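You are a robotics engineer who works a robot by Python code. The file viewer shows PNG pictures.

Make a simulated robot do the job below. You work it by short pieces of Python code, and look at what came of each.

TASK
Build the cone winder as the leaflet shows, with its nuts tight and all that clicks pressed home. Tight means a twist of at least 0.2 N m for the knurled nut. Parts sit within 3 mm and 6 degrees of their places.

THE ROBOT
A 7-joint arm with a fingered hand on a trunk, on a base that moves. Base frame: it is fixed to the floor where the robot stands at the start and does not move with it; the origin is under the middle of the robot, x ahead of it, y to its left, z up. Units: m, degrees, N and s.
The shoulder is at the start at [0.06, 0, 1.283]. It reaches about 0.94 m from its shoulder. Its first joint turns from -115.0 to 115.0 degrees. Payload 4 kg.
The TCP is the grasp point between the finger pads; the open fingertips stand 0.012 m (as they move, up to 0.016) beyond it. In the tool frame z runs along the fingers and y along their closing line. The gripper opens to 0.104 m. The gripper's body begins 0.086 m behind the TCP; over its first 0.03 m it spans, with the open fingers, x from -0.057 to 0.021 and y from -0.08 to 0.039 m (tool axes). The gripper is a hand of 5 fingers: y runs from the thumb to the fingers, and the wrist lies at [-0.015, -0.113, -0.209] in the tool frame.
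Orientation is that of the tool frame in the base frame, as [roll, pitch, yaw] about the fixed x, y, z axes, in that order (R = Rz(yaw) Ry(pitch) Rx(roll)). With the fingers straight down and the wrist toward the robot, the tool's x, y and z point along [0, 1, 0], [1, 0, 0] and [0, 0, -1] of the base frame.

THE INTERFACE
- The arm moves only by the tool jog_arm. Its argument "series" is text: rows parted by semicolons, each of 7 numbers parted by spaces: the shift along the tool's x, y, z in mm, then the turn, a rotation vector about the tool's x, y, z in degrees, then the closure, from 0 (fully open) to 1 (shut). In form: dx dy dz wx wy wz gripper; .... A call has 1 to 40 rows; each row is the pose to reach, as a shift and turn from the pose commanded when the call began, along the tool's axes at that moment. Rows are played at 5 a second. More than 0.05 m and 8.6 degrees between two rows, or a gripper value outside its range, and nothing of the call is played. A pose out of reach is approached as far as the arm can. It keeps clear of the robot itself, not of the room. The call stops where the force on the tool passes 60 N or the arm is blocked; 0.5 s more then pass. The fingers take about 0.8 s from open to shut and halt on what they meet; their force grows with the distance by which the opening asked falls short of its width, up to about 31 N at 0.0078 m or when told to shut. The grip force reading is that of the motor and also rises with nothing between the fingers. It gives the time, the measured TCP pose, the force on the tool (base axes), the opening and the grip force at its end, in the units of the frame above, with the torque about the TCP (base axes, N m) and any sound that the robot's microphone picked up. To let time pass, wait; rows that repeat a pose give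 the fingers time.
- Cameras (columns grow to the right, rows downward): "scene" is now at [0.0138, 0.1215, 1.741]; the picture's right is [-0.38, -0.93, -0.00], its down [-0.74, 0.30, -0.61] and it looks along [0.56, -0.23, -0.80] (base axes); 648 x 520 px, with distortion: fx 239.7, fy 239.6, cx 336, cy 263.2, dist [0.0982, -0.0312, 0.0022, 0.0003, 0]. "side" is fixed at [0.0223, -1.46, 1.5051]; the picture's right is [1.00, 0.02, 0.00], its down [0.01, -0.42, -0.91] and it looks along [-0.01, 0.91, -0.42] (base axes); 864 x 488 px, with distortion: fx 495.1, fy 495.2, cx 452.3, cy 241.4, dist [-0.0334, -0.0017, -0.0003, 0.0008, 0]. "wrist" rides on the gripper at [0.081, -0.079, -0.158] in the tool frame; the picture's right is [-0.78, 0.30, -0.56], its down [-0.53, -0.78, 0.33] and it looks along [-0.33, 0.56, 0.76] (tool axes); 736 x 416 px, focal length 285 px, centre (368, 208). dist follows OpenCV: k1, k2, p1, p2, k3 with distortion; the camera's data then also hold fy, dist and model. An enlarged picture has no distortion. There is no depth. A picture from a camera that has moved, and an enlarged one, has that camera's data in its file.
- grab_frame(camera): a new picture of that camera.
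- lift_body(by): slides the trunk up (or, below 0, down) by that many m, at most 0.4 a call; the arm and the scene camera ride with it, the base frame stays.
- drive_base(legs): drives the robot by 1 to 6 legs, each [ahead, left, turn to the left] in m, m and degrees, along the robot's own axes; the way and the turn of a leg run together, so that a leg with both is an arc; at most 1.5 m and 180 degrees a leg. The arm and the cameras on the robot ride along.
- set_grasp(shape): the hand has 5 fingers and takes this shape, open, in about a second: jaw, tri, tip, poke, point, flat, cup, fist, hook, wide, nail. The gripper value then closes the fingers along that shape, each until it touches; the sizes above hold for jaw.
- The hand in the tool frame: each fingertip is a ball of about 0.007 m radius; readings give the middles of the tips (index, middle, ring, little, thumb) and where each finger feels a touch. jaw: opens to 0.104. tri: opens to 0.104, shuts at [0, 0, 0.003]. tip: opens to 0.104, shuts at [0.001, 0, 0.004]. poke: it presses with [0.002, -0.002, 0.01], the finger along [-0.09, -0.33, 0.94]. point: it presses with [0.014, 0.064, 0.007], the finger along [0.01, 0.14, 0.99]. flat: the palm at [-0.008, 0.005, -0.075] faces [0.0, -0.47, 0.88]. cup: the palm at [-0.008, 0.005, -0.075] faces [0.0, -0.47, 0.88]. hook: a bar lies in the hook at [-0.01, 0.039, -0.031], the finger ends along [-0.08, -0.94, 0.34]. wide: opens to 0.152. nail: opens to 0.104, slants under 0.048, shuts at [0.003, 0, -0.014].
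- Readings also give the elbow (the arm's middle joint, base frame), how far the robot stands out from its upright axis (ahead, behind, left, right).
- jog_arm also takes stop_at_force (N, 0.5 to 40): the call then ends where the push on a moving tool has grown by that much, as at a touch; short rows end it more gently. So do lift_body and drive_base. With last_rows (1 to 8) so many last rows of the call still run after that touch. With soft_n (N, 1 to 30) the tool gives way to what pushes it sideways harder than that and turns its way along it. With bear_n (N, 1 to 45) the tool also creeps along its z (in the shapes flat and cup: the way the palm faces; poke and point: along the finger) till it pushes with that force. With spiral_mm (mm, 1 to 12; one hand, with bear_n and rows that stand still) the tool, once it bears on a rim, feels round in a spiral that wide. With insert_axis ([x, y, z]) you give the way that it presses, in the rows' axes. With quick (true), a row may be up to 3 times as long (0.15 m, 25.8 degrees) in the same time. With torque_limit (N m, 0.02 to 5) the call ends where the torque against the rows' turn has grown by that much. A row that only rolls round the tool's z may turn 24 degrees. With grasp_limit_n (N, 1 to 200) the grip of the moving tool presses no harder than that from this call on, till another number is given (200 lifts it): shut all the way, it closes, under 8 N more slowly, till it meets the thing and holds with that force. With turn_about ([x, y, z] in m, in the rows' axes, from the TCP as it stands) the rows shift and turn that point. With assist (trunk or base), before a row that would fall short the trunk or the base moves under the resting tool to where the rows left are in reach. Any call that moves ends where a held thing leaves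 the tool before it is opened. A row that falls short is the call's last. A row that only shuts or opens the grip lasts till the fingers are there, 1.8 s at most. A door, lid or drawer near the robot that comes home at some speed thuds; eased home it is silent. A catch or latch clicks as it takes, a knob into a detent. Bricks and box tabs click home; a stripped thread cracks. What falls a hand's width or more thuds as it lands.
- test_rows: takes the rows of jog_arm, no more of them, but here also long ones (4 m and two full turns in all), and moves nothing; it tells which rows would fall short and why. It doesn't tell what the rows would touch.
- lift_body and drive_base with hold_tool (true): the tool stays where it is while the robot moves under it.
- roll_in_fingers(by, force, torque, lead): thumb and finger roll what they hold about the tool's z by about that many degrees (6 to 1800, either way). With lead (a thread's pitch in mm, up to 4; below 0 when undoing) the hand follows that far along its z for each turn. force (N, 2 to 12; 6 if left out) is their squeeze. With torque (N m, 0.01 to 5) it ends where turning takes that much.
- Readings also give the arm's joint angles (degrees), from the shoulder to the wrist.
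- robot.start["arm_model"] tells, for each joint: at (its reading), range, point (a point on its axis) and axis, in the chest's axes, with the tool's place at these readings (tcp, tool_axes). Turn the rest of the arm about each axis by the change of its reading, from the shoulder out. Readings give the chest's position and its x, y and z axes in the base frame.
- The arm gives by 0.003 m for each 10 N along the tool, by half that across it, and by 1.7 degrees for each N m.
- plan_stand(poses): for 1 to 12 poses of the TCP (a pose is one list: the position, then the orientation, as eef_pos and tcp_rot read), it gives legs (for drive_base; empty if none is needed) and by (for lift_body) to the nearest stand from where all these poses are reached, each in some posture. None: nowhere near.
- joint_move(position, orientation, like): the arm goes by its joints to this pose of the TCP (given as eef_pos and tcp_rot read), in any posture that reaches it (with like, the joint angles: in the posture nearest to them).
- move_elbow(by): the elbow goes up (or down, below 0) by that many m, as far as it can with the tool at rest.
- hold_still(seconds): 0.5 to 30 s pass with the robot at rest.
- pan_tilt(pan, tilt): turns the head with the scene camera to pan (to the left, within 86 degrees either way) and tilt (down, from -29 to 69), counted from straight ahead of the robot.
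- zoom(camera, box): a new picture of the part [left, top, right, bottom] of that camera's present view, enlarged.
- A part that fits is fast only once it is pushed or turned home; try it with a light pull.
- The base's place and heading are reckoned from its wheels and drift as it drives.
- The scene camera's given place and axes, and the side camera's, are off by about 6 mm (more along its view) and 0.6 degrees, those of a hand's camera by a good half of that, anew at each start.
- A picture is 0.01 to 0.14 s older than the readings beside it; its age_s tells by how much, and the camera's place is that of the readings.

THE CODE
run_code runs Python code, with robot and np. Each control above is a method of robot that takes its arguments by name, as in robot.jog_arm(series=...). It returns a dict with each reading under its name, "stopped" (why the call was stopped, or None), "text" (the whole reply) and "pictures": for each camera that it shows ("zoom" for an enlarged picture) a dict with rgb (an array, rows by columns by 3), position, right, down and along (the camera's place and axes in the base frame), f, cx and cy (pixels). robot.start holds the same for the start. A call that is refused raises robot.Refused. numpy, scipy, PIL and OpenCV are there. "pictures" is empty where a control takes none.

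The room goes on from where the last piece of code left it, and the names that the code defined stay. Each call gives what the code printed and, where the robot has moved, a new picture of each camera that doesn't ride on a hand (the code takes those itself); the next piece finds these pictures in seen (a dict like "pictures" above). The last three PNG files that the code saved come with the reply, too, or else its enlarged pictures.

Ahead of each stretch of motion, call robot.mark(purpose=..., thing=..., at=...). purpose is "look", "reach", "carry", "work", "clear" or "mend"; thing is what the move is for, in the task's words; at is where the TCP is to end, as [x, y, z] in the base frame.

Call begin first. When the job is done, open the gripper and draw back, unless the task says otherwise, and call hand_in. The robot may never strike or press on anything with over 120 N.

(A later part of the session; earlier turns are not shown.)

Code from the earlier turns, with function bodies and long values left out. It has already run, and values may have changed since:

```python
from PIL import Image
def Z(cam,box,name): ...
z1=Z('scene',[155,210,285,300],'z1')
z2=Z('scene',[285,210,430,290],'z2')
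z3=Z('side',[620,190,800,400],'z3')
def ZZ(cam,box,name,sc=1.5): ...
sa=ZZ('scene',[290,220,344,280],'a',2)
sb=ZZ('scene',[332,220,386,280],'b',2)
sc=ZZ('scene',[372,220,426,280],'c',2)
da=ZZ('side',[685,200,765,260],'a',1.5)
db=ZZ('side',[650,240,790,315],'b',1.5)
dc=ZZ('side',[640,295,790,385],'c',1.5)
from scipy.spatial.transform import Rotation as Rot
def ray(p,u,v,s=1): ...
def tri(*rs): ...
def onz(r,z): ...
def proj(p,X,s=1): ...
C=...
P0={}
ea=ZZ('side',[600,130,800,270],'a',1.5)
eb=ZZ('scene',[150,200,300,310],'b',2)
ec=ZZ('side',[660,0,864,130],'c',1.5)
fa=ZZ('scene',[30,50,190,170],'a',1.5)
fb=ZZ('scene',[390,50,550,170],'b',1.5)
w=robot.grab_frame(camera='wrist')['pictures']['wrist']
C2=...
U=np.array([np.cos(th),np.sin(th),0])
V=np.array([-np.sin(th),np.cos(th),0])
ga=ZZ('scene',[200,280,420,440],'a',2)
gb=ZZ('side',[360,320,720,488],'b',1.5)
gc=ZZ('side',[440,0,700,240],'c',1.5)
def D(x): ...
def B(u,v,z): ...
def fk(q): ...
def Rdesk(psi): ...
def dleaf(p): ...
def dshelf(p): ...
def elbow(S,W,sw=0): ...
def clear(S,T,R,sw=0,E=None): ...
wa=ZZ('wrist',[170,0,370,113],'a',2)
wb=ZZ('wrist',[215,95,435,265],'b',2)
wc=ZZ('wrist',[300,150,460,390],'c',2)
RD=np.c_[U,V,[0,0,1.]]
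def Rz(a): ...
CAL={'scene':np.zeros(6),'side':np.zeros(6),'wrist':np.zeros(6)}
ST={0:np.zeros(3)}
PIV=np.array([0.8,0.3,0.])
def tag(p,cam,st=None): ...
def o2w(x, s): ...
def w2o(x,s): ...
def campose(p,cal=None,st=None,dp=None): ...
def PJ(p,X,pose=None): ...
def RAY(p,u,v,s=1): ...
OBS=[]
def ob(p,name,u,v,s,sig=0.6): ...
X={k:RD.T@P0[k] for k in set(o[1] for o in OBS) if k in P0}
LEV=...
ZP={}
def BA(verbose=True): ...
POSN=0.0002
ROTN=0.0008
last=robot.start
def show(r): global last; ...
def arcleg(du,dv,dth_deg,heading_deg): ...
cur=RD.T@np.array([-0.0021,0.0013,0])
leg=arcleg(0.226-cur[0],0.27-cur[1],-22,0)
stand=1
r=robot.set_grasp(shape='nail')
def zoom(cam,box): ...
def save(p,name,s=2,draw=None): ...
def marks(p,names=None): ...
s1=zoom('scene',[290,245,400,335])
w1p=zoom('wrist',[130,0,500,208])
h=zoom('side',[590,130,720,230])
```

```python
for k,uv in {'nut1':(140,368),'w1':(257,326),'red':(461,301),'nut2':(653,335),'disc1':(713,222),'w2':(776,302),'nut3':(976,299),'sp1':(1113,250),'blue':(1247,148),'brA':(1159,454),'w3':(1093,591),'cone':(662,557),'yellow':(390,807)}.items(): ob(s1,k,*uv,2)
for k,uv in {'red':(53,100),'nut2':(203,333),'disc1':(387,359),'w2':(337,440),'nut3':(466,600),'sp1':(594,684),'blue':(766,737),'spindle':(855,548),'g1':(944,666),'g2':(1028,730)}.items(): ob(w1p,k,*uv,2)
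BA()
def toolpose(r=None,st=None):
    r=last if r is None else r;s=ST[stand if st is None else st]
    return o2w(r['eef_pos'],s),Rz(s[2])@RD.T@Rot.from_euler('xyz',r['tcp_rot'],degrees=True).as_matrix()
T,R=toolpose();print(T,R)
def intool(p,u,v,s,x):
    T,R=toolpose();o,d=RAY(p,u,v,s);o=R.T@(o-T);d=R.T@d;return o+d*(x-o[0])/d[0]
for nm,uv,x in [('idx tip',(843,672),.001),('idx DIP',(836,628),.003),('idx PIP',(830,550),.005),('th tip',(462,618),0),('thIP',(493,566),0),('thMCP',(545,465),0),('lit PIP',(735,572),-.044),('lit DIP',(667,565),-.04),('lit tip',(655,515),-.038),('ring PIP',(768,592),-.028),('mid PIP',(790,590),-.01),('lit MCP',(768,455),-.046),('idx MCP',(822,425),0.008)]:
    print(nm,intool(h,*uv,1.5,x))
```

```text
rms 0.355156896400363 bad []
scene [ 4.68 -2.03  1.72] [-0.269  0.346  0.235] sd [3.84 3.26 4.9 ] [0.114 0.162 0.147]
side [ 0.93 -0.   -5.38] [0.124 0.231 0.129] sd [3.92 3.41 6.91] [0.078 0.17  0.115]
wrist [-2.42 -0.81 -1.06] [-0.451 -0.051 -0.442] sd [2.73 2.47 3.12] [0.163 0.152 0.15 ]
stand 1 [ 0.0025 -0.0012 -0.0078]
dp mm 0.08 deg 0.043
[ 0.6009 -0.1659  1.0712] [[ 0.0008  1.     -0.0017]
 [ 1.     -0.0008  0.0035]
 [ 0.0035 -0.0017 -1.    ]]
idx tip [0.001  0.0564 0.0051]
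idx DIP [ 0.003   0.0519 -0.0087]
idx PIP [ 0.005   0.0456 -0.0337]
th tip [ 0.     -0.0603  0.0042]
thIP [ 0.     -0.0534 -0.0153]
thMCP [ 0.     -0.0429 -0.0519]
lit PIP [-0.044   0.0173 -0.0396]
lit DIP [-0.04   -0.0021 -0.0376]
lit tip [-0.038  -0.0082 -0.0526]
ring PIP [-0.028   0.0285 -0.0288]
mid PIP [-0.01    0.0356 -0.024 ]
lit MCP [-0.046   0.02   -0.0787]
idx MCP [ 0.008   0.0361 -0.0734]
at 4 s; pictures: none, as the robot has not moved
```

```python
from scipy.interpolate import PchipInterpolator
from scipy.spatial.transform import Slerp
grip=0.0
def psi_of(R): return np.degrees(np.arctan2(R[1,1],R[0,1]))
def rows_from(poses):
    T,R=toolpose();out=[]
    for t,Rr,g in poses:
        d=R.T@(t-T)*1000;wv=np.degrees(Rot.from_matrix(R.T@Rr).as_rotvec())
        out.append(np.r_[d,wv,g])
    # keep rotation vectors continuous
    return out
def ser(rows): return '; '.join(' '.join('%.3f'%x for x in r) for r in rows)
def RR(psi,tx=0,ty=0): return Rdesk(psi)@Rot.from_rotvec(np.radians([tx,ty,0])).as_matrix()
def plan(wps,step=0.042,astep=7.5,ease=True):
    """wps: (u,v,z,psi,grip[,tx,ty]) ; smooth path from the present pose"""
    T,R=toolpose();p0=psi_of(R)
    w0=np.degrees(Rot.from_matrix(Rdesk(p0).T@R).as_rotvec())
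    p0=p0+360*np.round((wps[0][3]-p0)/360)
    A=np.array([[*T,p0,grip,w0[0],w0[1]]]+[list(w)+[0,0][:7-len(w)] for w in wps],float)
    def cost(d): return np.maximum(np.linalg.norm(d[:,:3],axis=1)/step,np.linalg.norm(d[:,[3,5,6]],axis=1)/astep)+1e-6
    s=np.r_[0,np.cumsum(cost(np.diff(A,axis=0))**0.75)]
    F=PchipInterpolator(s,A)(np.linspace(0,s[-1],600))
    c=np.r_[0,np.cumsum(cost(np.diff(F,axis=0)))];Lc=c[-1]
    if ease and Lc>2.2:
        n=int(np.ceil(Lc+1.3));wt=np.ones(n);wt[0]=0.55;wt[-1]=0.35;wt[-2]=min(wt[-2],0.8)
    else:
        n=max(1,int(np.ceil(Lc)));wt=np.ones(n)
    cs=np.cumsum(wt)/wt.sum()*Lc
    G=np.stack([np.interp(cs,c,F[:,j]) for j in range(7)],1)
    return [(g[:3],RR(g[3],g[5],g[6]),float(np.clip(g[4],0,1))) for g in G]
def shoulder():
    ax=np.array(last['chest axes']);return o2w(np.array(last['chest position'])+ax[0]*0.059,ST[stand])
def check(poses,v=False):
    S=shoulder();a=np.array([clear(S,t,R) for t,R,g in poses])
    print('rows',len(poses),'Lmax %.3f  forearm-leaflet %.3f  shelf %.3f  cam %.3f'%(np.nanmax(a[:,0]),np.nanmin(a[:,1]),np.nanmin(a[:,2]),np.nanmin(a[:,3])))
    if v:
        for (t,R,g),b in zip(poses,a): print(t,round(psi_of(R)),b)
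def status(r):
    global last
    last=r;T,R=toolpose();p=psi_of(R);tl=np.degrees(Rot.from_matrix(Rdesk(p).T@R).as_rotvec())[:2]
    E=o2w(r['elbow'],ST[stand]);c=clear(shoulder(),T,R,E=E)
    f=RD.T@np.array(r['contact_force'])
    print('t%.1f stop=%s TCP'%(r['clock'],r['stopped']),T,'psi %.1f'%p,'tilt',np.round(tl,1),'F',np.round(f,1),'tq',r['torque'],'open',r['opening'],'gf',r['gripper_force'])
    print('   q',r['joint angles'],'elbow',np.round(E,3),'chest z',r['chest position'][2],'L %.3f leaf %.3f shelf %.3f cam %.3f'%c,'tips',r['fingertips'][0],r['fingertips'][4])
    known=['stopped','clock','eef_pos','tcp_rot','contact_force','torque','opening','gripper_force','joint angles','elbow','text','pictures','shape','trunk travel left (down, up)','stands out','chest axes','head pan, tilt','fingertips','robot x, y, heading','chest position']
    ex={k:v for k,v in r.items() if k not in known}
    if ex: print('   ',ex)
def run(poses,**kw):
    global grip
    r=robot.jog_arm(series=ser(rows_from(poses)),**kw);grip=poses[-1][2];status(r);return r
def test(poses):
    r=robot.test_rows(series=ser(rows_from(poses)));print('test:',r['text']);return r
def mark(purpose,thing,at): robot.mark(purpose=purpose,thing=thing,at=[round(float(a),4) for a in w2o(np.array(at[:3],float),ST[stand])])
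def G(opening): return float(np.clip(1-opening/0.104,0,1))
u,v,_=X['w3']
ps=plan([(u,v,0.84,60,G(0.032))]);check(ps);test(ps)
mark('reach','white washer',(u,v,0.84));run(ps)
wf=robot.grab_frame(camera='wrist')['pictures']['wrist'];tag(wf,'wrist');save(wf,'a',2,marks(wf))
```

```text
rows 10 Lmax 0.555  forearm-leaflet 0.430  shelf 0.197  cam 0.465
test: every row is in reach
fingertips at the last pose, as now bent (base frame): [[0.642, -0.222, 0.837], [0.6, -0.268, 0.886], [0.607, -0.283, 0.889], [0.613, -0.294, 0.896], [0.551, -0.296, 0.838]]
t7.0 stop=None TCP [ 0.6498 -0.0173  0.8408] psi 60.2 tilt [-0.  -0.1] F [-0.   0.1  0.3] tq [-0.01, 0.02, -0.01] open 0.0315 gf 0.1
   q [51.4, 77.3, 0.6, 75.1, 44.4, 52.3, -146.9] elbow [0.503 0.002 1.362] chest z 1.2838 L 0.554 leaf 0.431 shelf 0.198 cam 0.466 tips [0.0021, 0.023, -0.0137] [0.002, -0.0244, -0.0144]
    {"joints allow a turn about the tool's z of": [50.0, -110.0]}
at 7 s; pictures: scene, side, a.png
```

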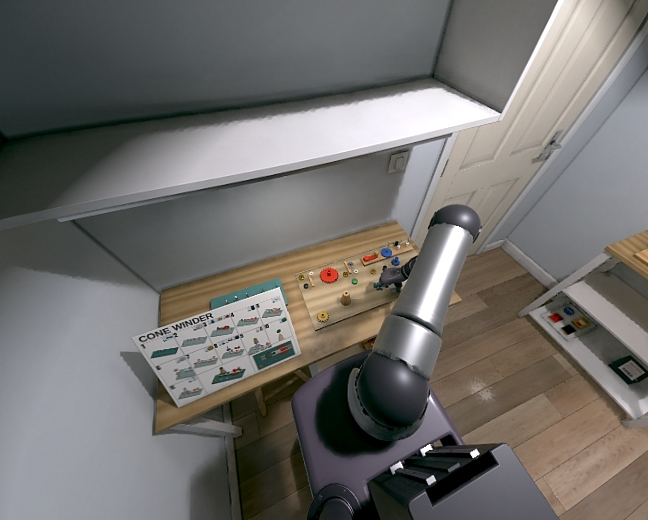

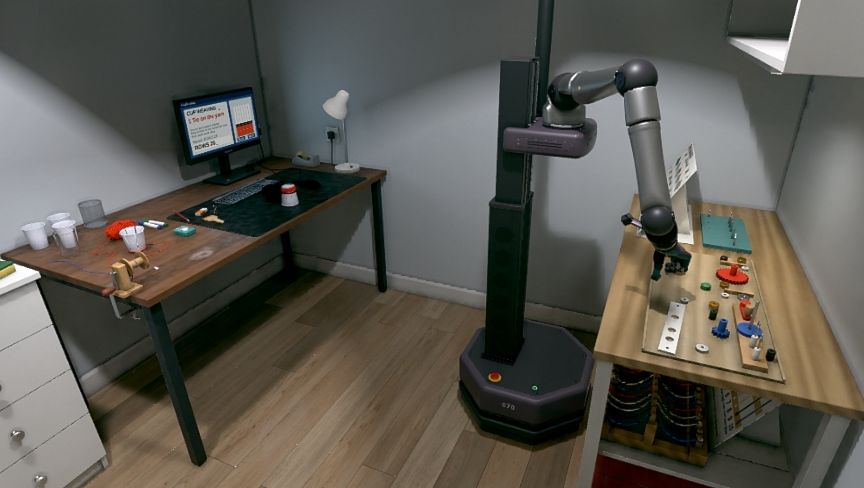

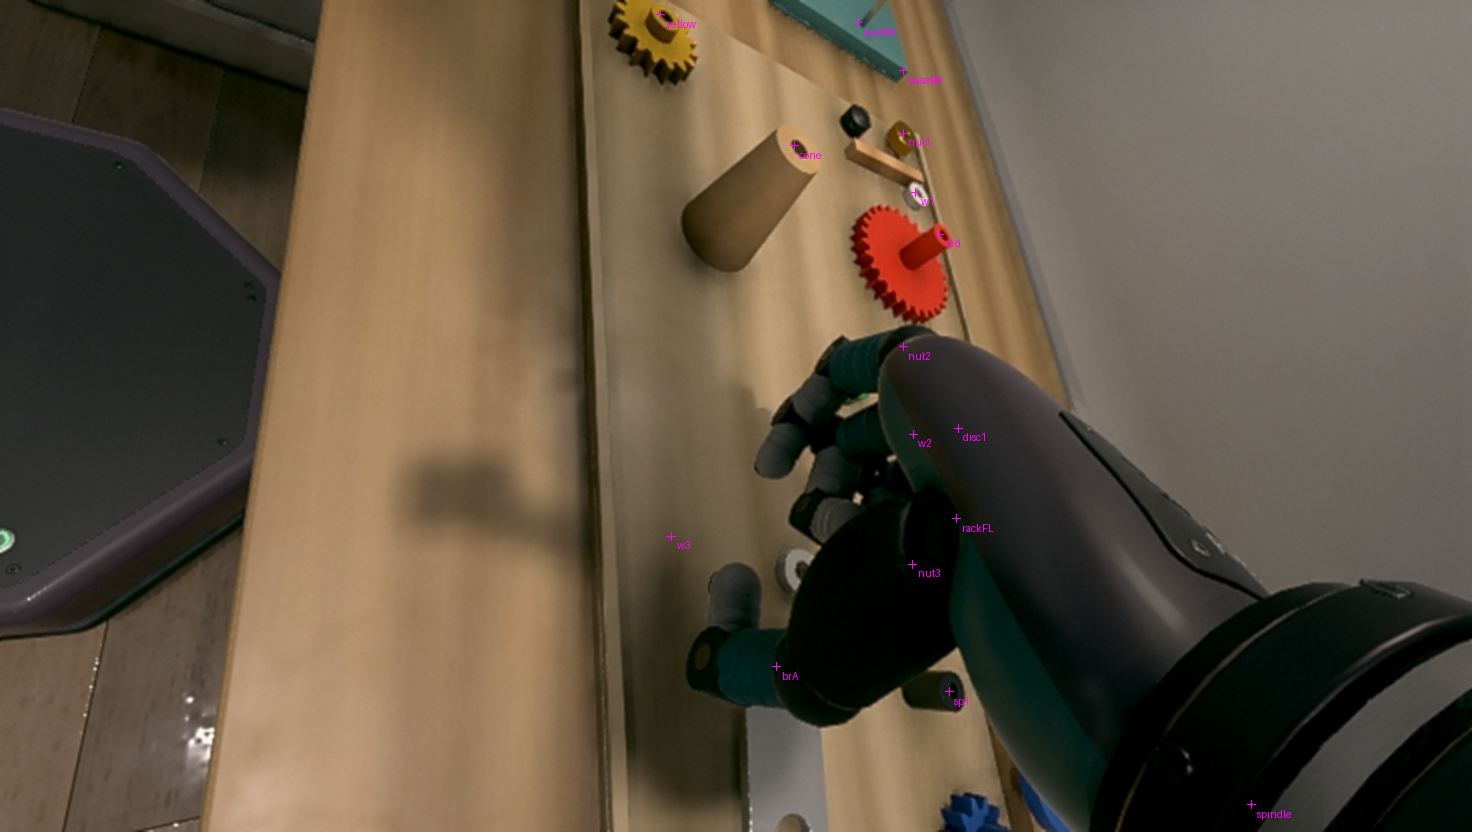

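```python
print(X['w3'],u,v);print(ps[-1][0]);print(last['text'])
p1=zoom('side',[640,255,780,350]);save(p1,'a',1.5,marks(p1))
p2=zoom('scene',[335,250,415,315]);save(p2,'b',2,marks(p2))
p3=zoom('wrist',[290,0,500,160]);save(p3,'c',2,marks(p3))
```

```text
[ 0.6509 -0.0168  0.7953] 0.6508865896878064 -0.01677204844355261
[ 0.6509 -0.0168  0.84  ]
clock: 7.0
eef_pos: [0.596, -0.2595, 0.8408]
tcp_rot: [180.0, 0.1, 128.6]
contact_force: [0.0, 0.1, 0.3]
torque: [-0.01, 0.02, -0.01]
opening: 0.0315
gripper_force: 0.1
shape: nail
fingertips: [[0.0021, 0.023, -0.0137], [-0.0085, -0.0036, -0.0474], [-0.0246, -0.0068, -0.0556], [-0.0373, -0.008, -0.0617], [0.002, -0.0244, -0.0144]]
joint angles: [51.4, 77.3, 0.6, 75.1, 44.4, 52.3, -146.9]
elbow: [0.4664, -0.1872, 1.362]
joints allow a turn about the tool's z of: [50.0, -110.0]
trunk travel left (down, up): [-0.863, 0.127]
robot x, y, heading: [0.3086, 0.162, -21.6]
stands out: [0.487, 0.276, 0.276, 0.447]
chest position: [0.3104, 0.1589, 1.2838]
chest axes: [[0.9301, -0.3673, -0.0013], [0.3673, 0.9301, 0.0009], [0.0009, -0.0014, 1.0]]
head pan, tilt: [-22.3, 52.6]
at 7 s; pictures: a.png, b.png, c.png
```

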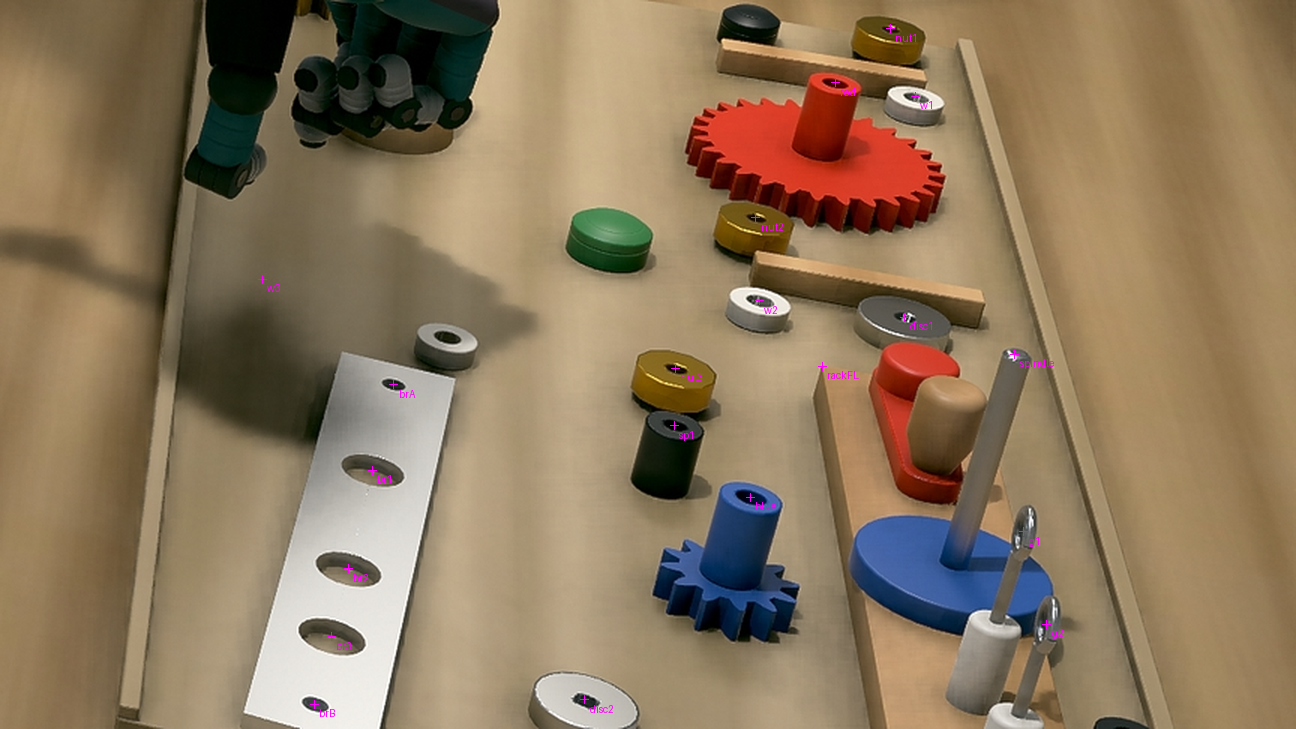

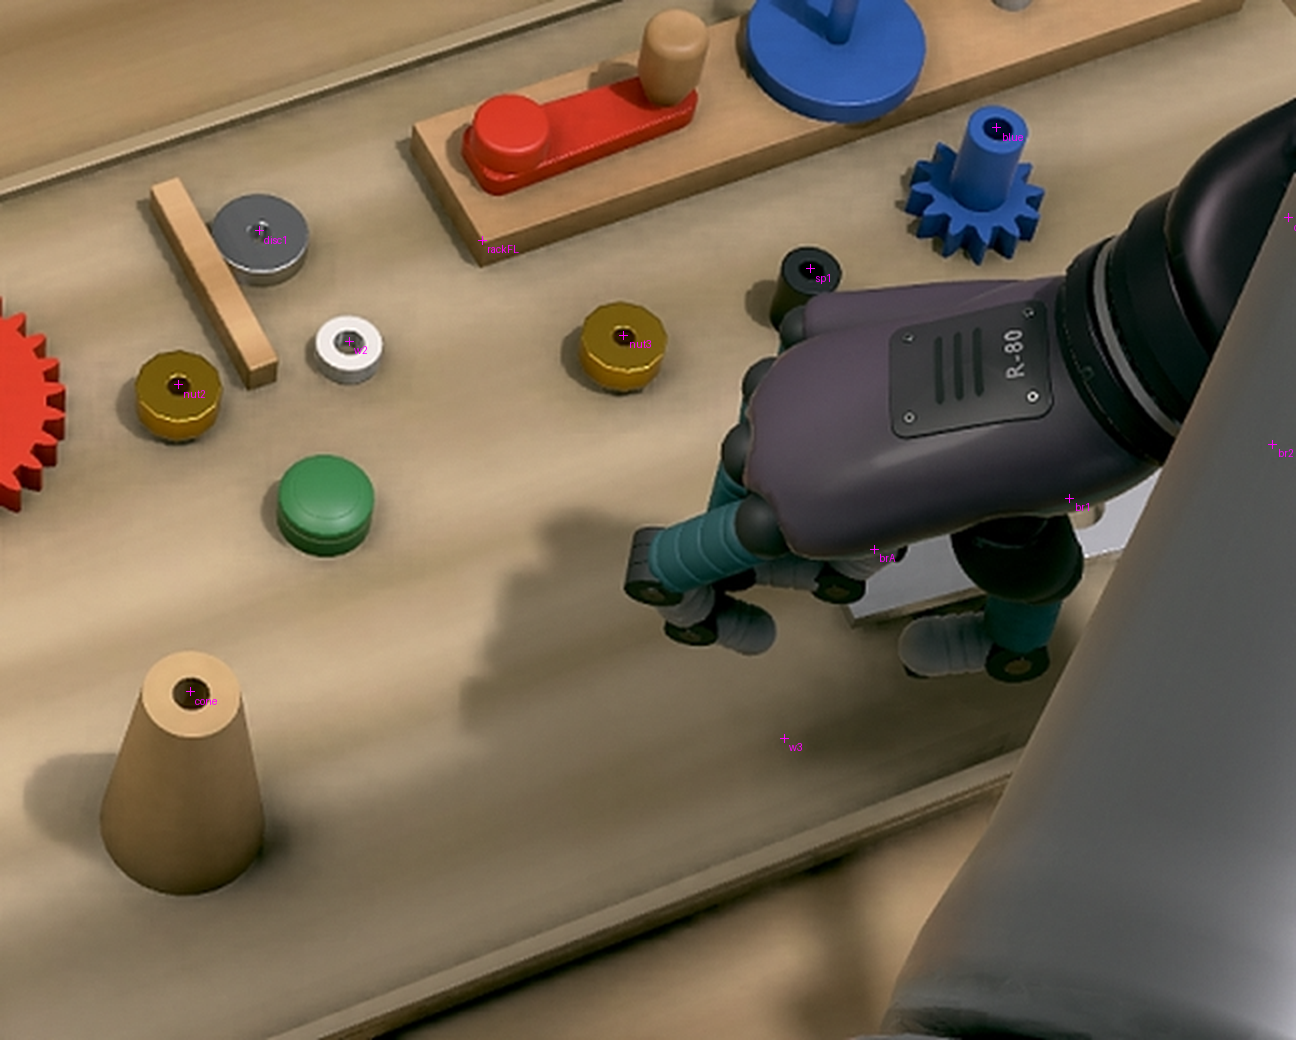

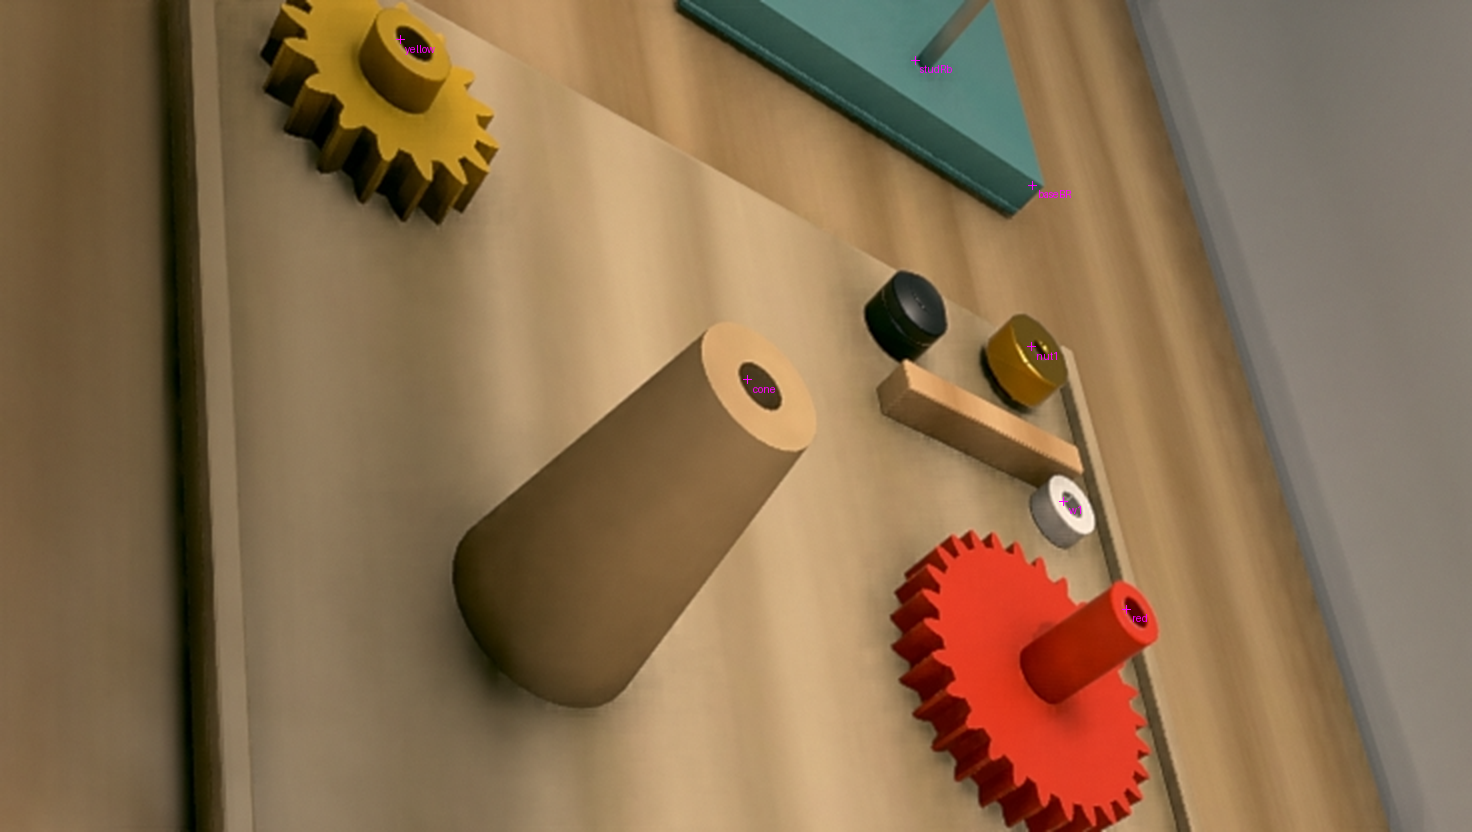

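```python
for k,uv in {'yellow':(415,43),'cone':(761,386),'nut1':(1041,349),'w1':(1072,505),'red':(1136,612)}.items(): ob(p3,k,*uv,2)
ob(p3,'baseBR',1043,186,2,1.5)
ob(p1,'w3b',448,338,1.5);X['w3b']=onz(RAY(p1,448,338,1.5),0.7953);LEV[0].append('w3b');print(X['w3b'])
p4=zoom('wrist',[330,215,430,335]);save(p4,'a',2,marks(p4))
p5=zoom('wrist',[360,320,530,416]);save(p5,'b',2,marks(p5))
p6=zoom('side',[610,200,710,300]);save(p6,'c',1.5)
```

```text
[ 0.7142 -0.0353  0.7953]
at 7 s; pictures: a.png, b.png, c.png
```

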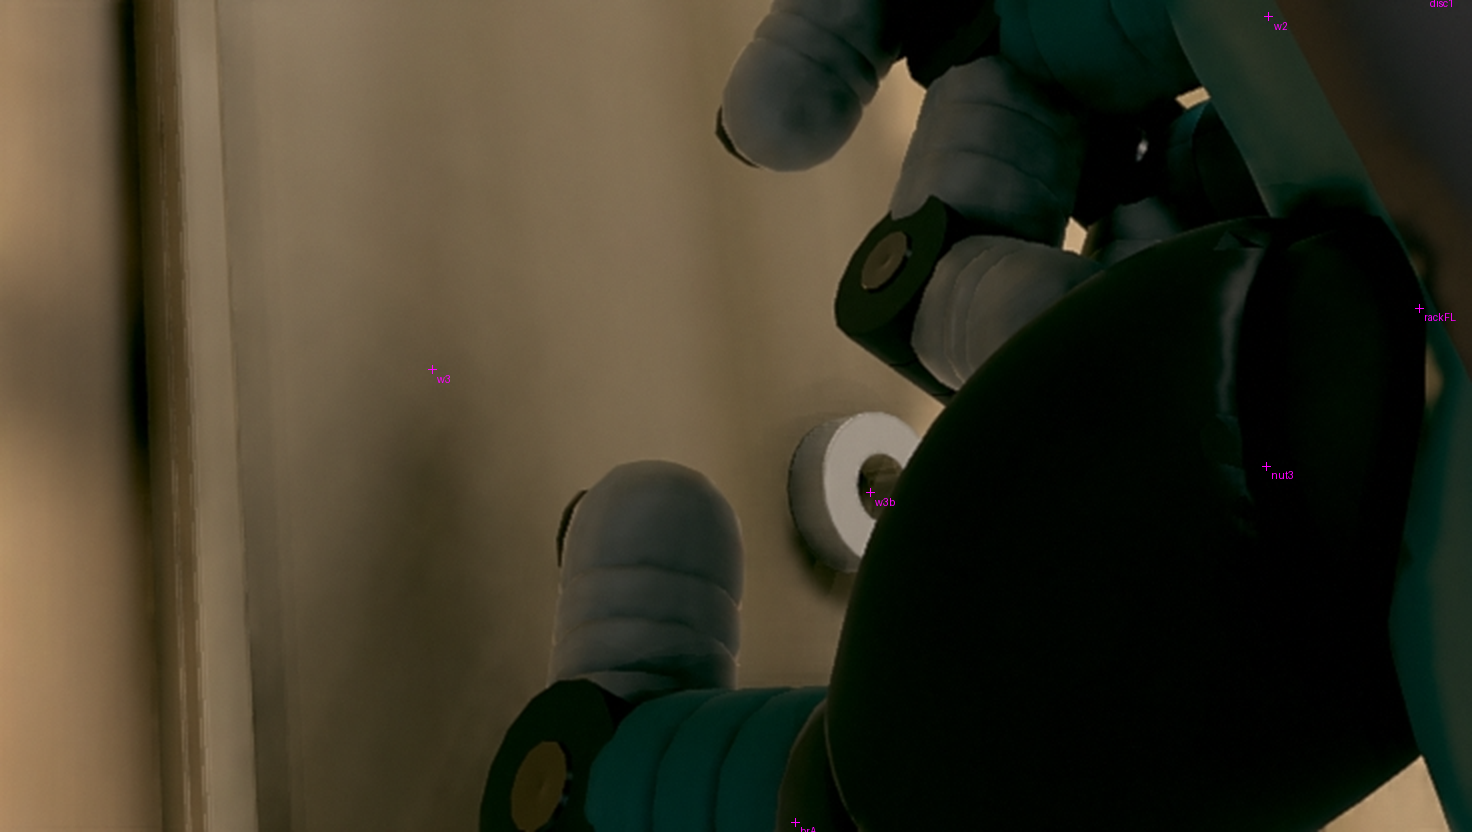

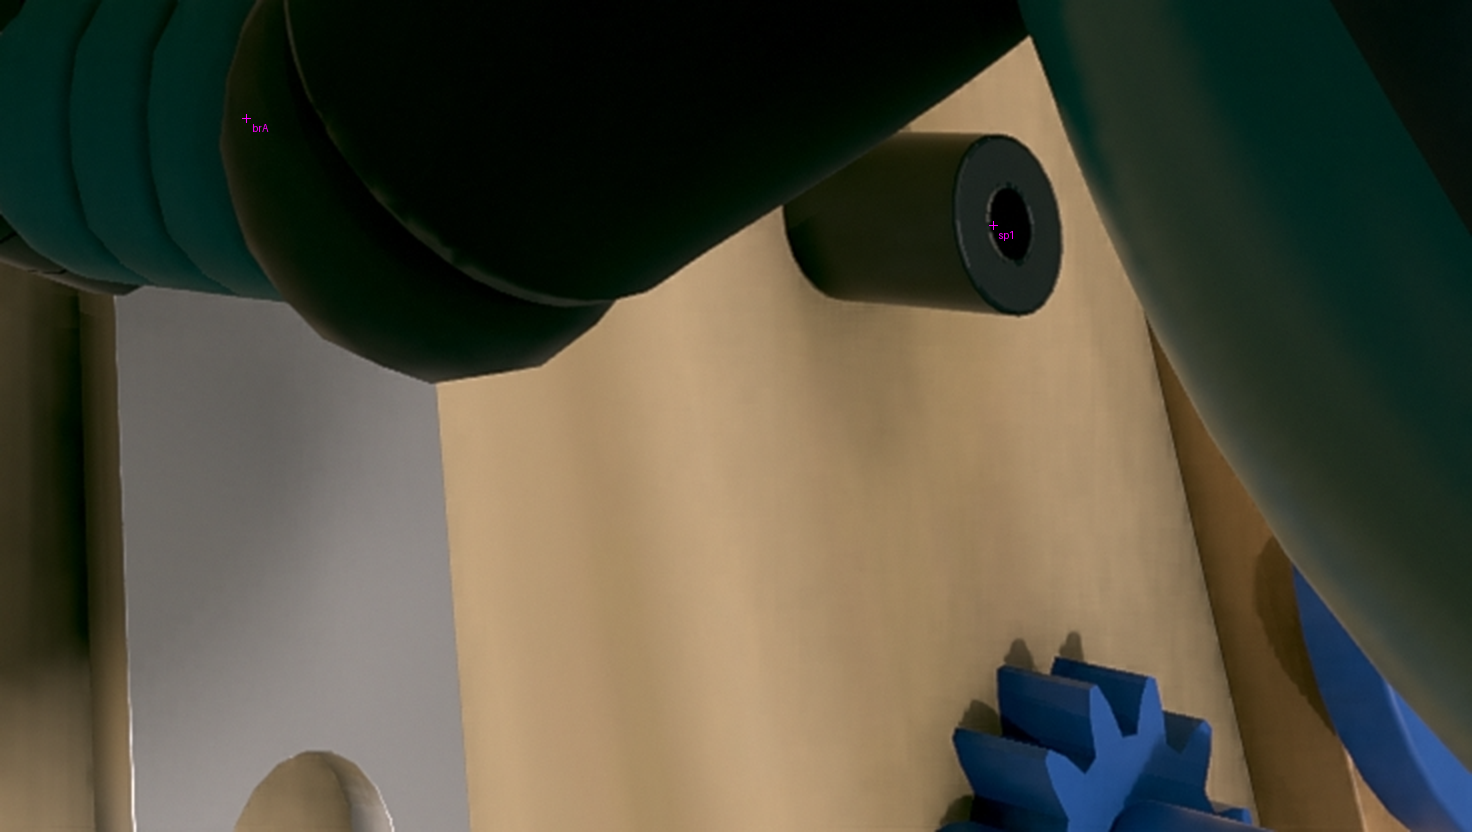

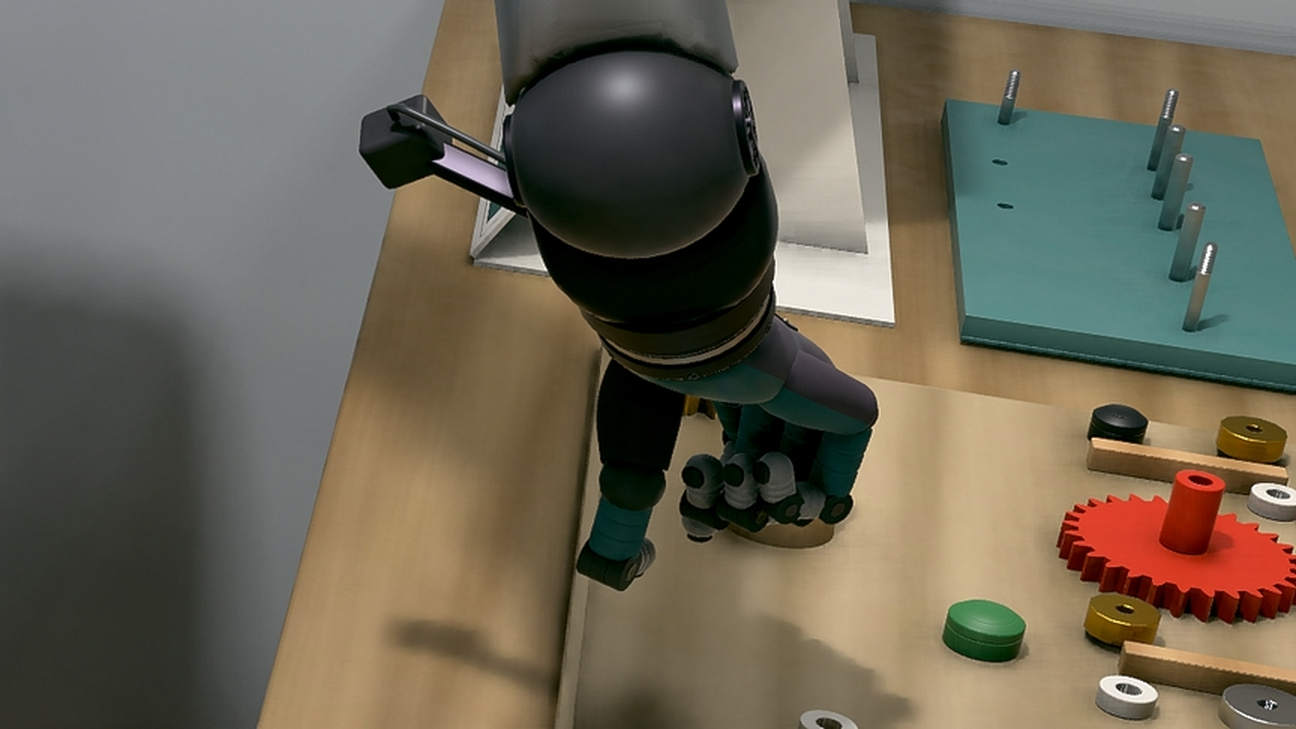

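```python
ob(p5,'sp1',1010,223,2);ob(p4,'w3b',884,489,2,1.5)
def camtool(p):
    Rt=Rot.from_euler('xyz',p['rot'],degrees=True).as_matrix();Rc=np.c_[p['right'],p['down'],p['along']]
    return Rt.T@(p['position']-p['tcp']),Rt.T@Rc
wa['tcp']=np.array(robot.start['eef_pos']);wa['rot']=np.array(robot.start['tcp_rot'])
for p in (wa,w1p,p4): 
    a,b=camtool(p);print(a,np.degrees(Rot.from_matrix(b).as_rotvec()))
CT=np.mean([camtool(p)[0] for p in (wa,w1p,p4)],0);CR=Rot.from_matrix(np.array([camtool(p)[1] for p in (wa,w1p,p4)])).mean().as_matrix()
def toolcam(cal=None):
    c=(CAL if cal is None else cal)['wrist'];return CT+CR@c[:3],CR@Rot.from_rotvec(c[3:]).as_matrix()
BA()
for tip,uv in ((last['fingertips'][0],(790,105)),(last['fingertips'][4],(655,545))):
    print('tip pred',PJ(p4,np.array(tip),toolcam())*2,uv,'mm/px',np.linalg.norm(np.array(tip)-CT)/p4['f']/2*1000)
for k in sorted(X): print(k.ljust(8),X[k])
```

```text
[ 0.0811 -0.0785 -0.1597] [-38.7186  38.4267 143.6236]
[ 0.0803 -0.0765 -0.1596] [-38.7064  38.4388 143.4979]
[ 0.0801 -0.0787 -0.1598] [-38.4756  38.5855 143.6037]
rms 0.36443707935360803 bad []
scene [ 2.02 -2.71  3.29] [-0.291  0.361  0.273] sd [2.55 2.71 3.22] [0.102 0.151 0.143]
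side [ 2.46 -0.47 -1.69] [0.154 0.247 0.158] sd [3.59 2.97 3.77] [0.069 0.161 0.106]
wrist [-3.62 -3.49 -0.69] [-0.511 -0.115 -0.443] sd [1.69 1.21 2.27] [0.131 0.105 0.143]
stand 1 [ 0.0012 -0.001  -0.0074]
dp mm 0.08 deg 0.051
tip pred [787.3959  93.3096] (790, 105) mm/px 0.09834448794378585
tip pred [644.9016 548.1408] (655, 545) mm/px 0.08799491935009758
baseBR   [0.927  0.3888 0.7945]
baseFR   [0.7773 0.3889 0.7955]
blue     [ 0.7957 -0.1629  0.8289]
br1      [ 0.6899 -0.1316  0.7931]
br2      [ 0.6829 -0.1971  0.7931]
br3      [ 0.6783 -0.2389  0.7931]
brA      [ 0.6966 -0.07    0.7931]
brB      [ 0.6739 -0.2787  0.7931]
cone     [0.6967 0.1494 0.8573]
deskBL   [1.0745 0.8839 0.7776]
disc1    [0.8682 0.047  0.7952]
disc2    [ 0.7508 -0.2475  0.7953]
footBR   [0.7493 0.3974 0.7825]
g1       [ 0.8585 -0.212   0.8632]
g2       [ 0.8581 -0.2623  0.8633]
leafBR   [0.5588 0.3971 0.7823]
leafTL   [0.7094 0.818  1.0435]
leafTR   [0.7101 0.3972 1.0435]
nut1     [0.8866 0.2934 0.8013]
nut2     [0.8218 0.0951 0.8012]
nut3     [ 0.7868 -0.035   0.8013]
rackBR   [ 0.8825 -0.2871  0.8004]
rackFL   [ 0.8353 -0.0123  0.8004]
rackFR   [ 0.8332 -0.2863  0.8004]
red      [0.8491 0.1681 0.829 ]
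sp1      [ 0.7813 -0.0938  0.8111]
sp2      [ 0.8959 -0.2282  0.811 ]
spindle  [ 0.8584 -0.1469  0.8881]
studR    [0.8725 0.4092 0.8391]
studRb   [0.8737 0.4119 0.7955]
trayFR   [ 0.6187 -0.3006  0.7796]
w1       [0.8917 0.2421 0.7954]
w2       [0.8201 0.0395 0.7953]
w3       [ 0.6511 -0.0142  0.7953]
w3b      [ 0.7142 -0.0324  0.7952]
yellow   [0.6651 0.269  0.8082]
at 7 s; pictures: none, as the robot has not moved
```

```python
POSN=0.0006;ROTN=0.0012
def wtool(p,u,v,s,x):
    o,Rc=toolcam();d=Rc@np.array([((u+.5)/s-p['cx'])/p['f'],((v+.5)/s-p['cy'])/p['f'],1]);return o+d*(x-o[0])/d[0]
print('thumb IP',wtool(wf,703,656,2,0.010),'mid DIP',wtool(p4,884,260,2,-0.002))
for nm,uv,x in [('iPIP',(652,592),.011),('iDIP',(690,633),.010),('itip',(750,630),.002),('ttip',(925,645),.002),('tIP',(1020,665),.01),('mDIP',(840,590),-.002)]: print(nm,intool(p2,*uv,2,x))
def circ(c,r,n=72,a0=0,a1=360):
    a=np.radians(np.linspace(a0,a1,n,endpoint=(a1-a0)<360));return np.array(c)+np.c_[r*np.cos(a),r*np.sin(a),0*a]
def radius(p,c,u,v,s): x=onz(RAY(p,u,v,s),c[2]);return np.linalg.norm(x-c)
def height(p,c,r,u,v,s):
    # z where the ray passes distance r (near side) of the vertical axis through c
    o,d=RAY(p,u,v,s);a=d[:2]@d[:2];e=o[:2]-c[:2];b=e@d[:2];t=(-b-np.sqrt(max(0,b*b-a*(e@e-r*r))))/a;return (o+t*d)[2]
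c=X['sp1'];r_=np.mean([radius(p5,c,*q,2) for q in [(997,135),(1020,316),(1061,235),(955,205)]]);print('sp r',r_,'hole',np.mean([radius(p5,c,*q,2) for q in [(1007,184),(1018,263)]]),'bottom',height(p5,c,r_,789,235,2))
c=X['w3b'];r_=np.mean([radius(p4,c,*q,2) for q in [(875,412),(824,470)]]);print('w r',r_,'bottom',height(p4,c,r_,789,485,2),'hole',radius(p4,c,880,454,2))
c=X['cone'];print('cone top r',[radius(p3,c,*q,2) for q in [(722,322),(797,451)]],'hole',radius(p3,c,749,363,2))
ZT=0.787
for nm,p,uv,z in [('bar1',s1,[(208,328),(229,323),(289,465),(267,470)],0.797),('bar2',s1,[(633,189),(654,184),(724,318),(704,322)],0.797),('rim',s1,[(66,340),(640,166)],0.791),('frim',s1,[(300,967),(1296,588)],0.791),('bridge',s1,[(1106,426),(1142,501)],0.793),('black',s1,[(194,466)],0.803),('green',s1,[(760,411)],0.803)]:
    print(nm,[onz(RAY(p,*q,2),z) for q in uv])
```

```text
thumb IP [ 0.01   -0.0474 -0.0244] mid DIP [-0.002   0.0021 -0.0315]
iPIP [ 0.011   0.0517 -0.0417]
iDIP [ 0.01    0.0392 -0.0219]
itip [ 0.002   0.0223 -0.0137]
ttip [ 0.002  -0.0236 -0.0156]
tIP [ 0.01   -0.0467 -0.0237]
mDIP [-0.002   0.0015 -0.0319]
sp r 0.00884019594556306 hole 0.0038971546047224166 bottom 0.7877266640385241
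w r 0.01017311591101366 bottom 0.7877467833888059 hole 0.00455409732231575
cone top r [np.float64(0.012930168404677578), np.float64(0.013159743201831213)] hole 0.004585159295118003
bar1 [array([0.8974, 0.2612, 0.797 ]), array([0.8965, 0.2524, 0.797 ]), array([0.8225, 0.2526, 0.797 ]), array([0.8236, 0.2614, 0.797 ])]
bar2 [array([0.8962, 0.0713, 0.797 ]), array([0.8952, 0.0619, 0.797 ]), array([0.8206, 0.0637, 0.797 ]), array([0.8219, 0.0721, 0.797 ])]
rim [array([0.9183, 0.3162, 0.791 ]), array([0.9106, 0.0614, 0.791 ])]
frim [array([0.6282, 0.3178, 0.791 ]), array([ 0.6238, -0.0891,  0.791 ])]
bridge [array([ 0.716 , -0.0572,  0.793 ]), array([ 0.6799, -0.0529,  0.793 ])]
black [array([0.8327, 0.2881, 0.803 ])]
green [array([0.7704, 0.0715, 0.803 ])]
at 7 s; pictures: none, as the robot has not moved
```

```python
ZT=0.7875
NO=np.array([0.002,-0.0007,0])   # middle between the nail tips, tool frame
def over(c,psi,z,off=NO):
    t=np.array([c[0],c[1],z])-Rdesk(psi)@np.array([off[0],off[1],0]);return (t[0],t[1],z,psi)
def wzoom(c,half=0.03):
    # enlarged wrist picture round world point c
    T,R=toolpose();o,Rc=toolcam();d=Rc.T@(R.T@(np.array(c)-T)-o);q=np.array([368,208])+284.6*d[:2]/d[2]
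    hh=max(34.7,284.6*half/d[2]);ww=hh*736/416
    q=np.clip(q,[ww,hh],[736-ww,416-hh])
    return zoom('wrist',[q[0]-ww,q[1]-hh,q[0]+ww,q[1]+hh])
tgt=over(X['w3b'],0,0.80)
ps=plan([tgt+(G(0.031),)]);check(ps)
mark('reach','white washer',tgt);run(ps)
p=wzoom(X['w3b'],0.035);save(p,'a',2,marks(p)+[(PJ(p,circ(X['w3b'],0.010)),(0,255,0)),(PJ(p,circ(X['w3b'],0.0045,36)),(0,255,0))])
```

```text
rows 10 Lmax 0.552  forearm-leaflet 0.414  shelf 0.177  cam 0.359
t9.5 stop=None TCP [ 0.7165 -0.0332  0.7993] psi -0.2 tilt [-0.  -0.1] F [-0.2 -0.4  1.2] tq [0.01, -0.01, 0.02] open 0.0309 gf 0.1
   q [61.4, 83.1, 20.9, 83.2, 111.5, 12.3, -172.0] elbow [ 0.451 -0.036  1.332] chest z 1.2841 L 0.524 leaf 0.413 shelf 0.251 cam 0.357 tips [0.0025, 0.0227, -0.0135] [0.002, -0.0244, -0.0144]
    {"joints allow a turn about the tool's z of": [30.0, 0.0]}
at 10 s; pictures: scene, side, a.png
```

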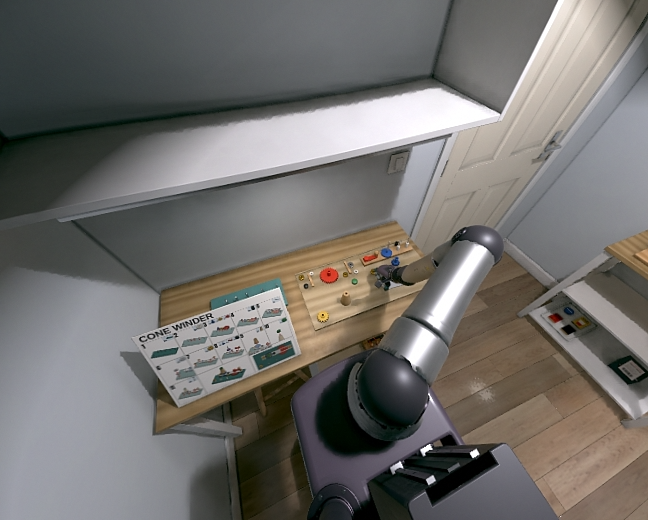

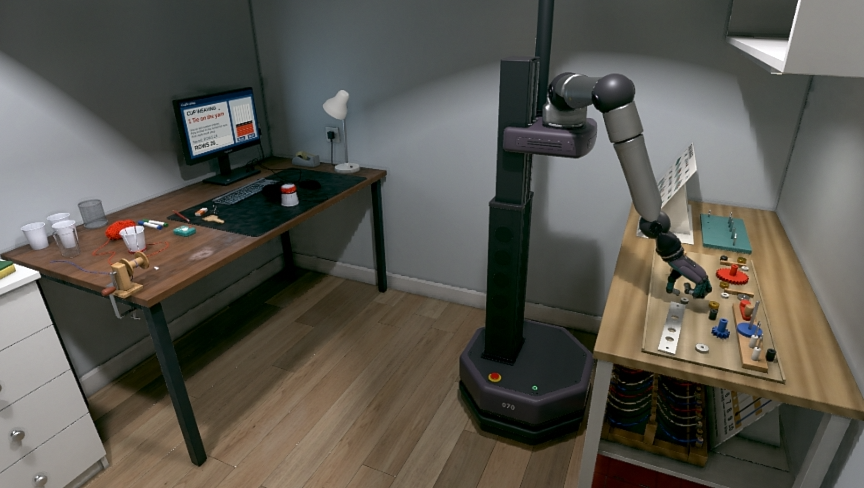

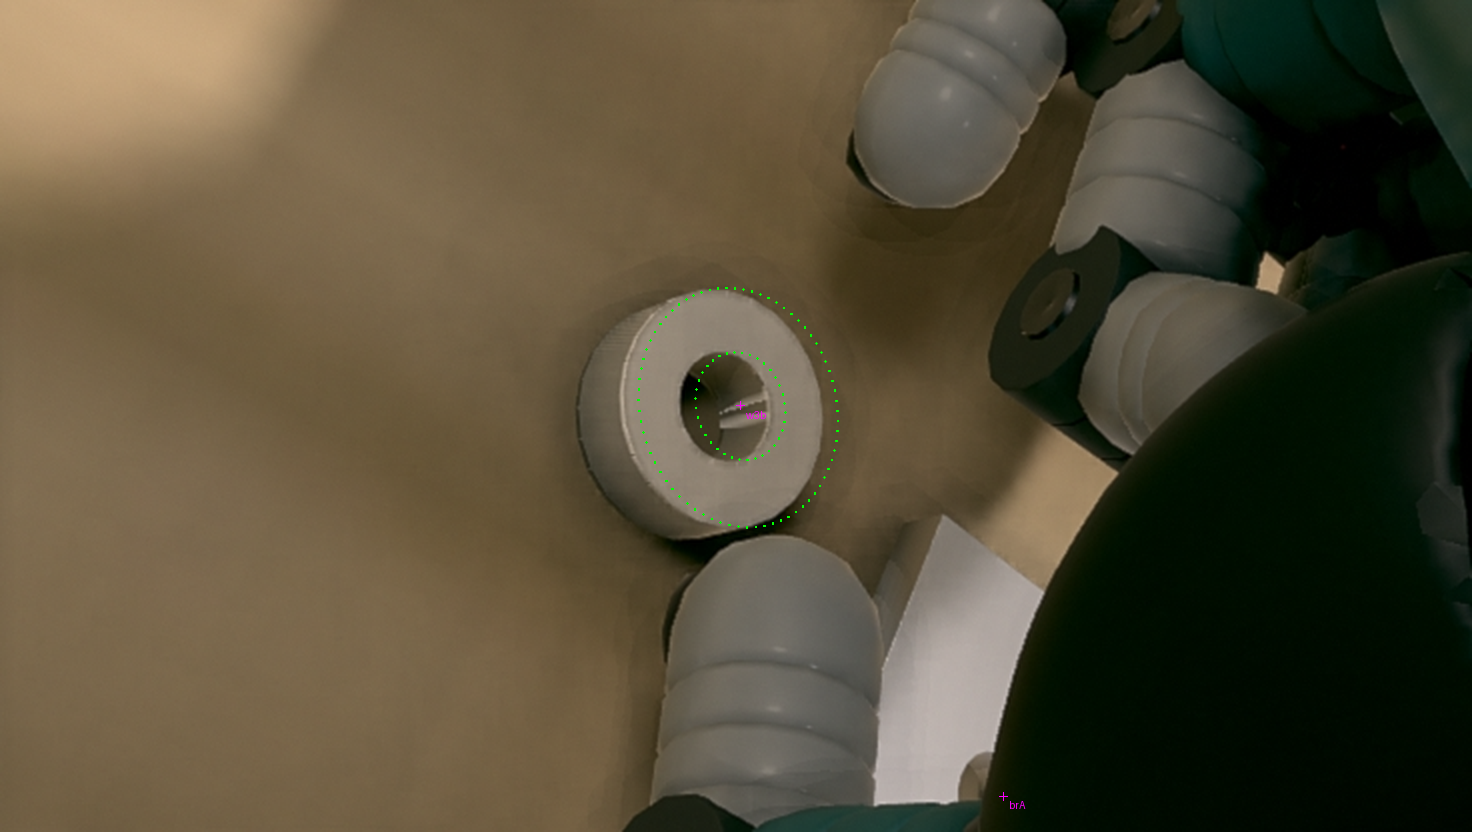

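```python
def edges(p,pts3,pose,w,pol=0,sig=1.0,chan=None):
    """search the strongest edge along the normal of a closed/open projected curve"""
    q=PJ(p,pts3,pose);t=np.gradient(q,axis=0);t/=np.linalg.norm(t,axis=1)[:,None]+1e-9;n=np.c_[t[:,1],-t[:,0]]
    key='g%.1f'%sig
    if key not in p: p[key]=gaussian_filter(np.sqrt(p['rgb'].astype(float)+8),(sig,sig,0))
    ss=np.arange(-w-.5,w+.51,0.25);S=q[:,None,:]+ss[None,:,None]*n[:,None,:]-0.5
    I=np.stack([map_coordinates(p[key][...,c],[S[...,1],S[...,0]],order=1,mode='nearest') for c in range(3)],-1)
    g=np.linalg.norm(I[:,4:]-I[:,:-4],axis=2);s2=ss[2:-2];g=g*np.exp(-0.5*(s2/(1.5*w))**2)
    i=g.argmax(1);m=g.max(1);H,W_=p['rgb'].shape[:2]
    ok=(i>0)&(i<len(s2)-1)&(m>0.12)&(q[:,0]>2)&(q[:,0]<W_-2)&(q[:,1]>2)&(q[:,1]<H-2)
    return q+s2[i][:,None]*n,n,ok,m
def fitc(p,c0,circs,free='xy',pose=None,ws=(9,5,2.5,1.5),v=True):
    """circs: list of (r,dz[,a0,a1]); horizontal circles round one axis. free: of x,y,z,r(adii)"""
    pose=campose(p) if pose is None else pose
    c=np.array(c0,float);rs=np.array([k[0] for k in circs],float)
    def curves(c,rs): return [circ(c+[0,0,k[1]],r,48,*(k[2:4] if len(k)>2 else (0,360))) for k,r in zip(circs,rs)]
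    def un(x):
        cc=c.copy();rr=rs.copy();cc[:2]+=x[:2];j=2
        if 'z' in free: cc[2]+=x[2];j=3
        if 'r' in free: rr=rr+x[j:]
        return cc,rr
    nx=2+('z' in free)+len(rs)*('r' in free)
    for w_ in ws:
        E=[edges(p,cv_,pose,w_) for cv_ in curves(c,rs)]
        def res(x): return np.concatenate([np.sum((PJ(p,cv_,pose)-e[0])*e[1],1)[e[2]] for cv_,e in zip(curves(*un(x)),E)])
        s=least_squares(res,np.zeros(nx),x_scale=1e-4,loss='cauchy',f_scale=max(0.4,w_/5));c,rs=un(s.x)
    e=s.fun
    if v: print('fit',c,'r',rs,'n',len(e),'inl',int((np.abs(e)<0.8).sum()),'med %.2f'%np.median(np.abs(e)),'moved',np.round((c-c0)*1e3,2))
    p['draw']=p.get('draw',[])+[(PJ(p,cv_,pose),(0,255,0)) for cv_ in curves(c,rs)]
    return c
def addob(p,name,c,sig=0.4): OBS.append((p,name,PJ(p,c),sig))
c=fitc(p,X['w3b'],[(0.010,0),(0.0045,0)],'xyr');p['draw']=[]
c2=fitc(p,c,[(0.010,0),(0.0045,0)],'xyz');addob(p,'w3b',c)
save(p,'a',2,p['draw']);print(camtool(p)[0])
pp=zoom('wrist',[290,60,480,210]);save(pp,'b',2,marks(pp))
wf=robot.grab_frame(camera='wrist')['pictures']['wrist'];tag(wf,'wrist');save(wf,'c',2,marks(wf))
```

```text
fit [ 0.7134 -0.0309  0.7952] r [0.01   0.0044] n 95 inl 87 med 0.29 moved [-0.82  1.52  0.  ]
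fit [ 0.7137 -0.0313  0.7946] r [0.01   0.0045] n 94 inl 81 med 0.25 moved [ 0.32 -0.38 -0.65]
[ 0.0801 -0.0788 -0.1593]
at 10 s; pictures: a.png, b.png, c.png
```

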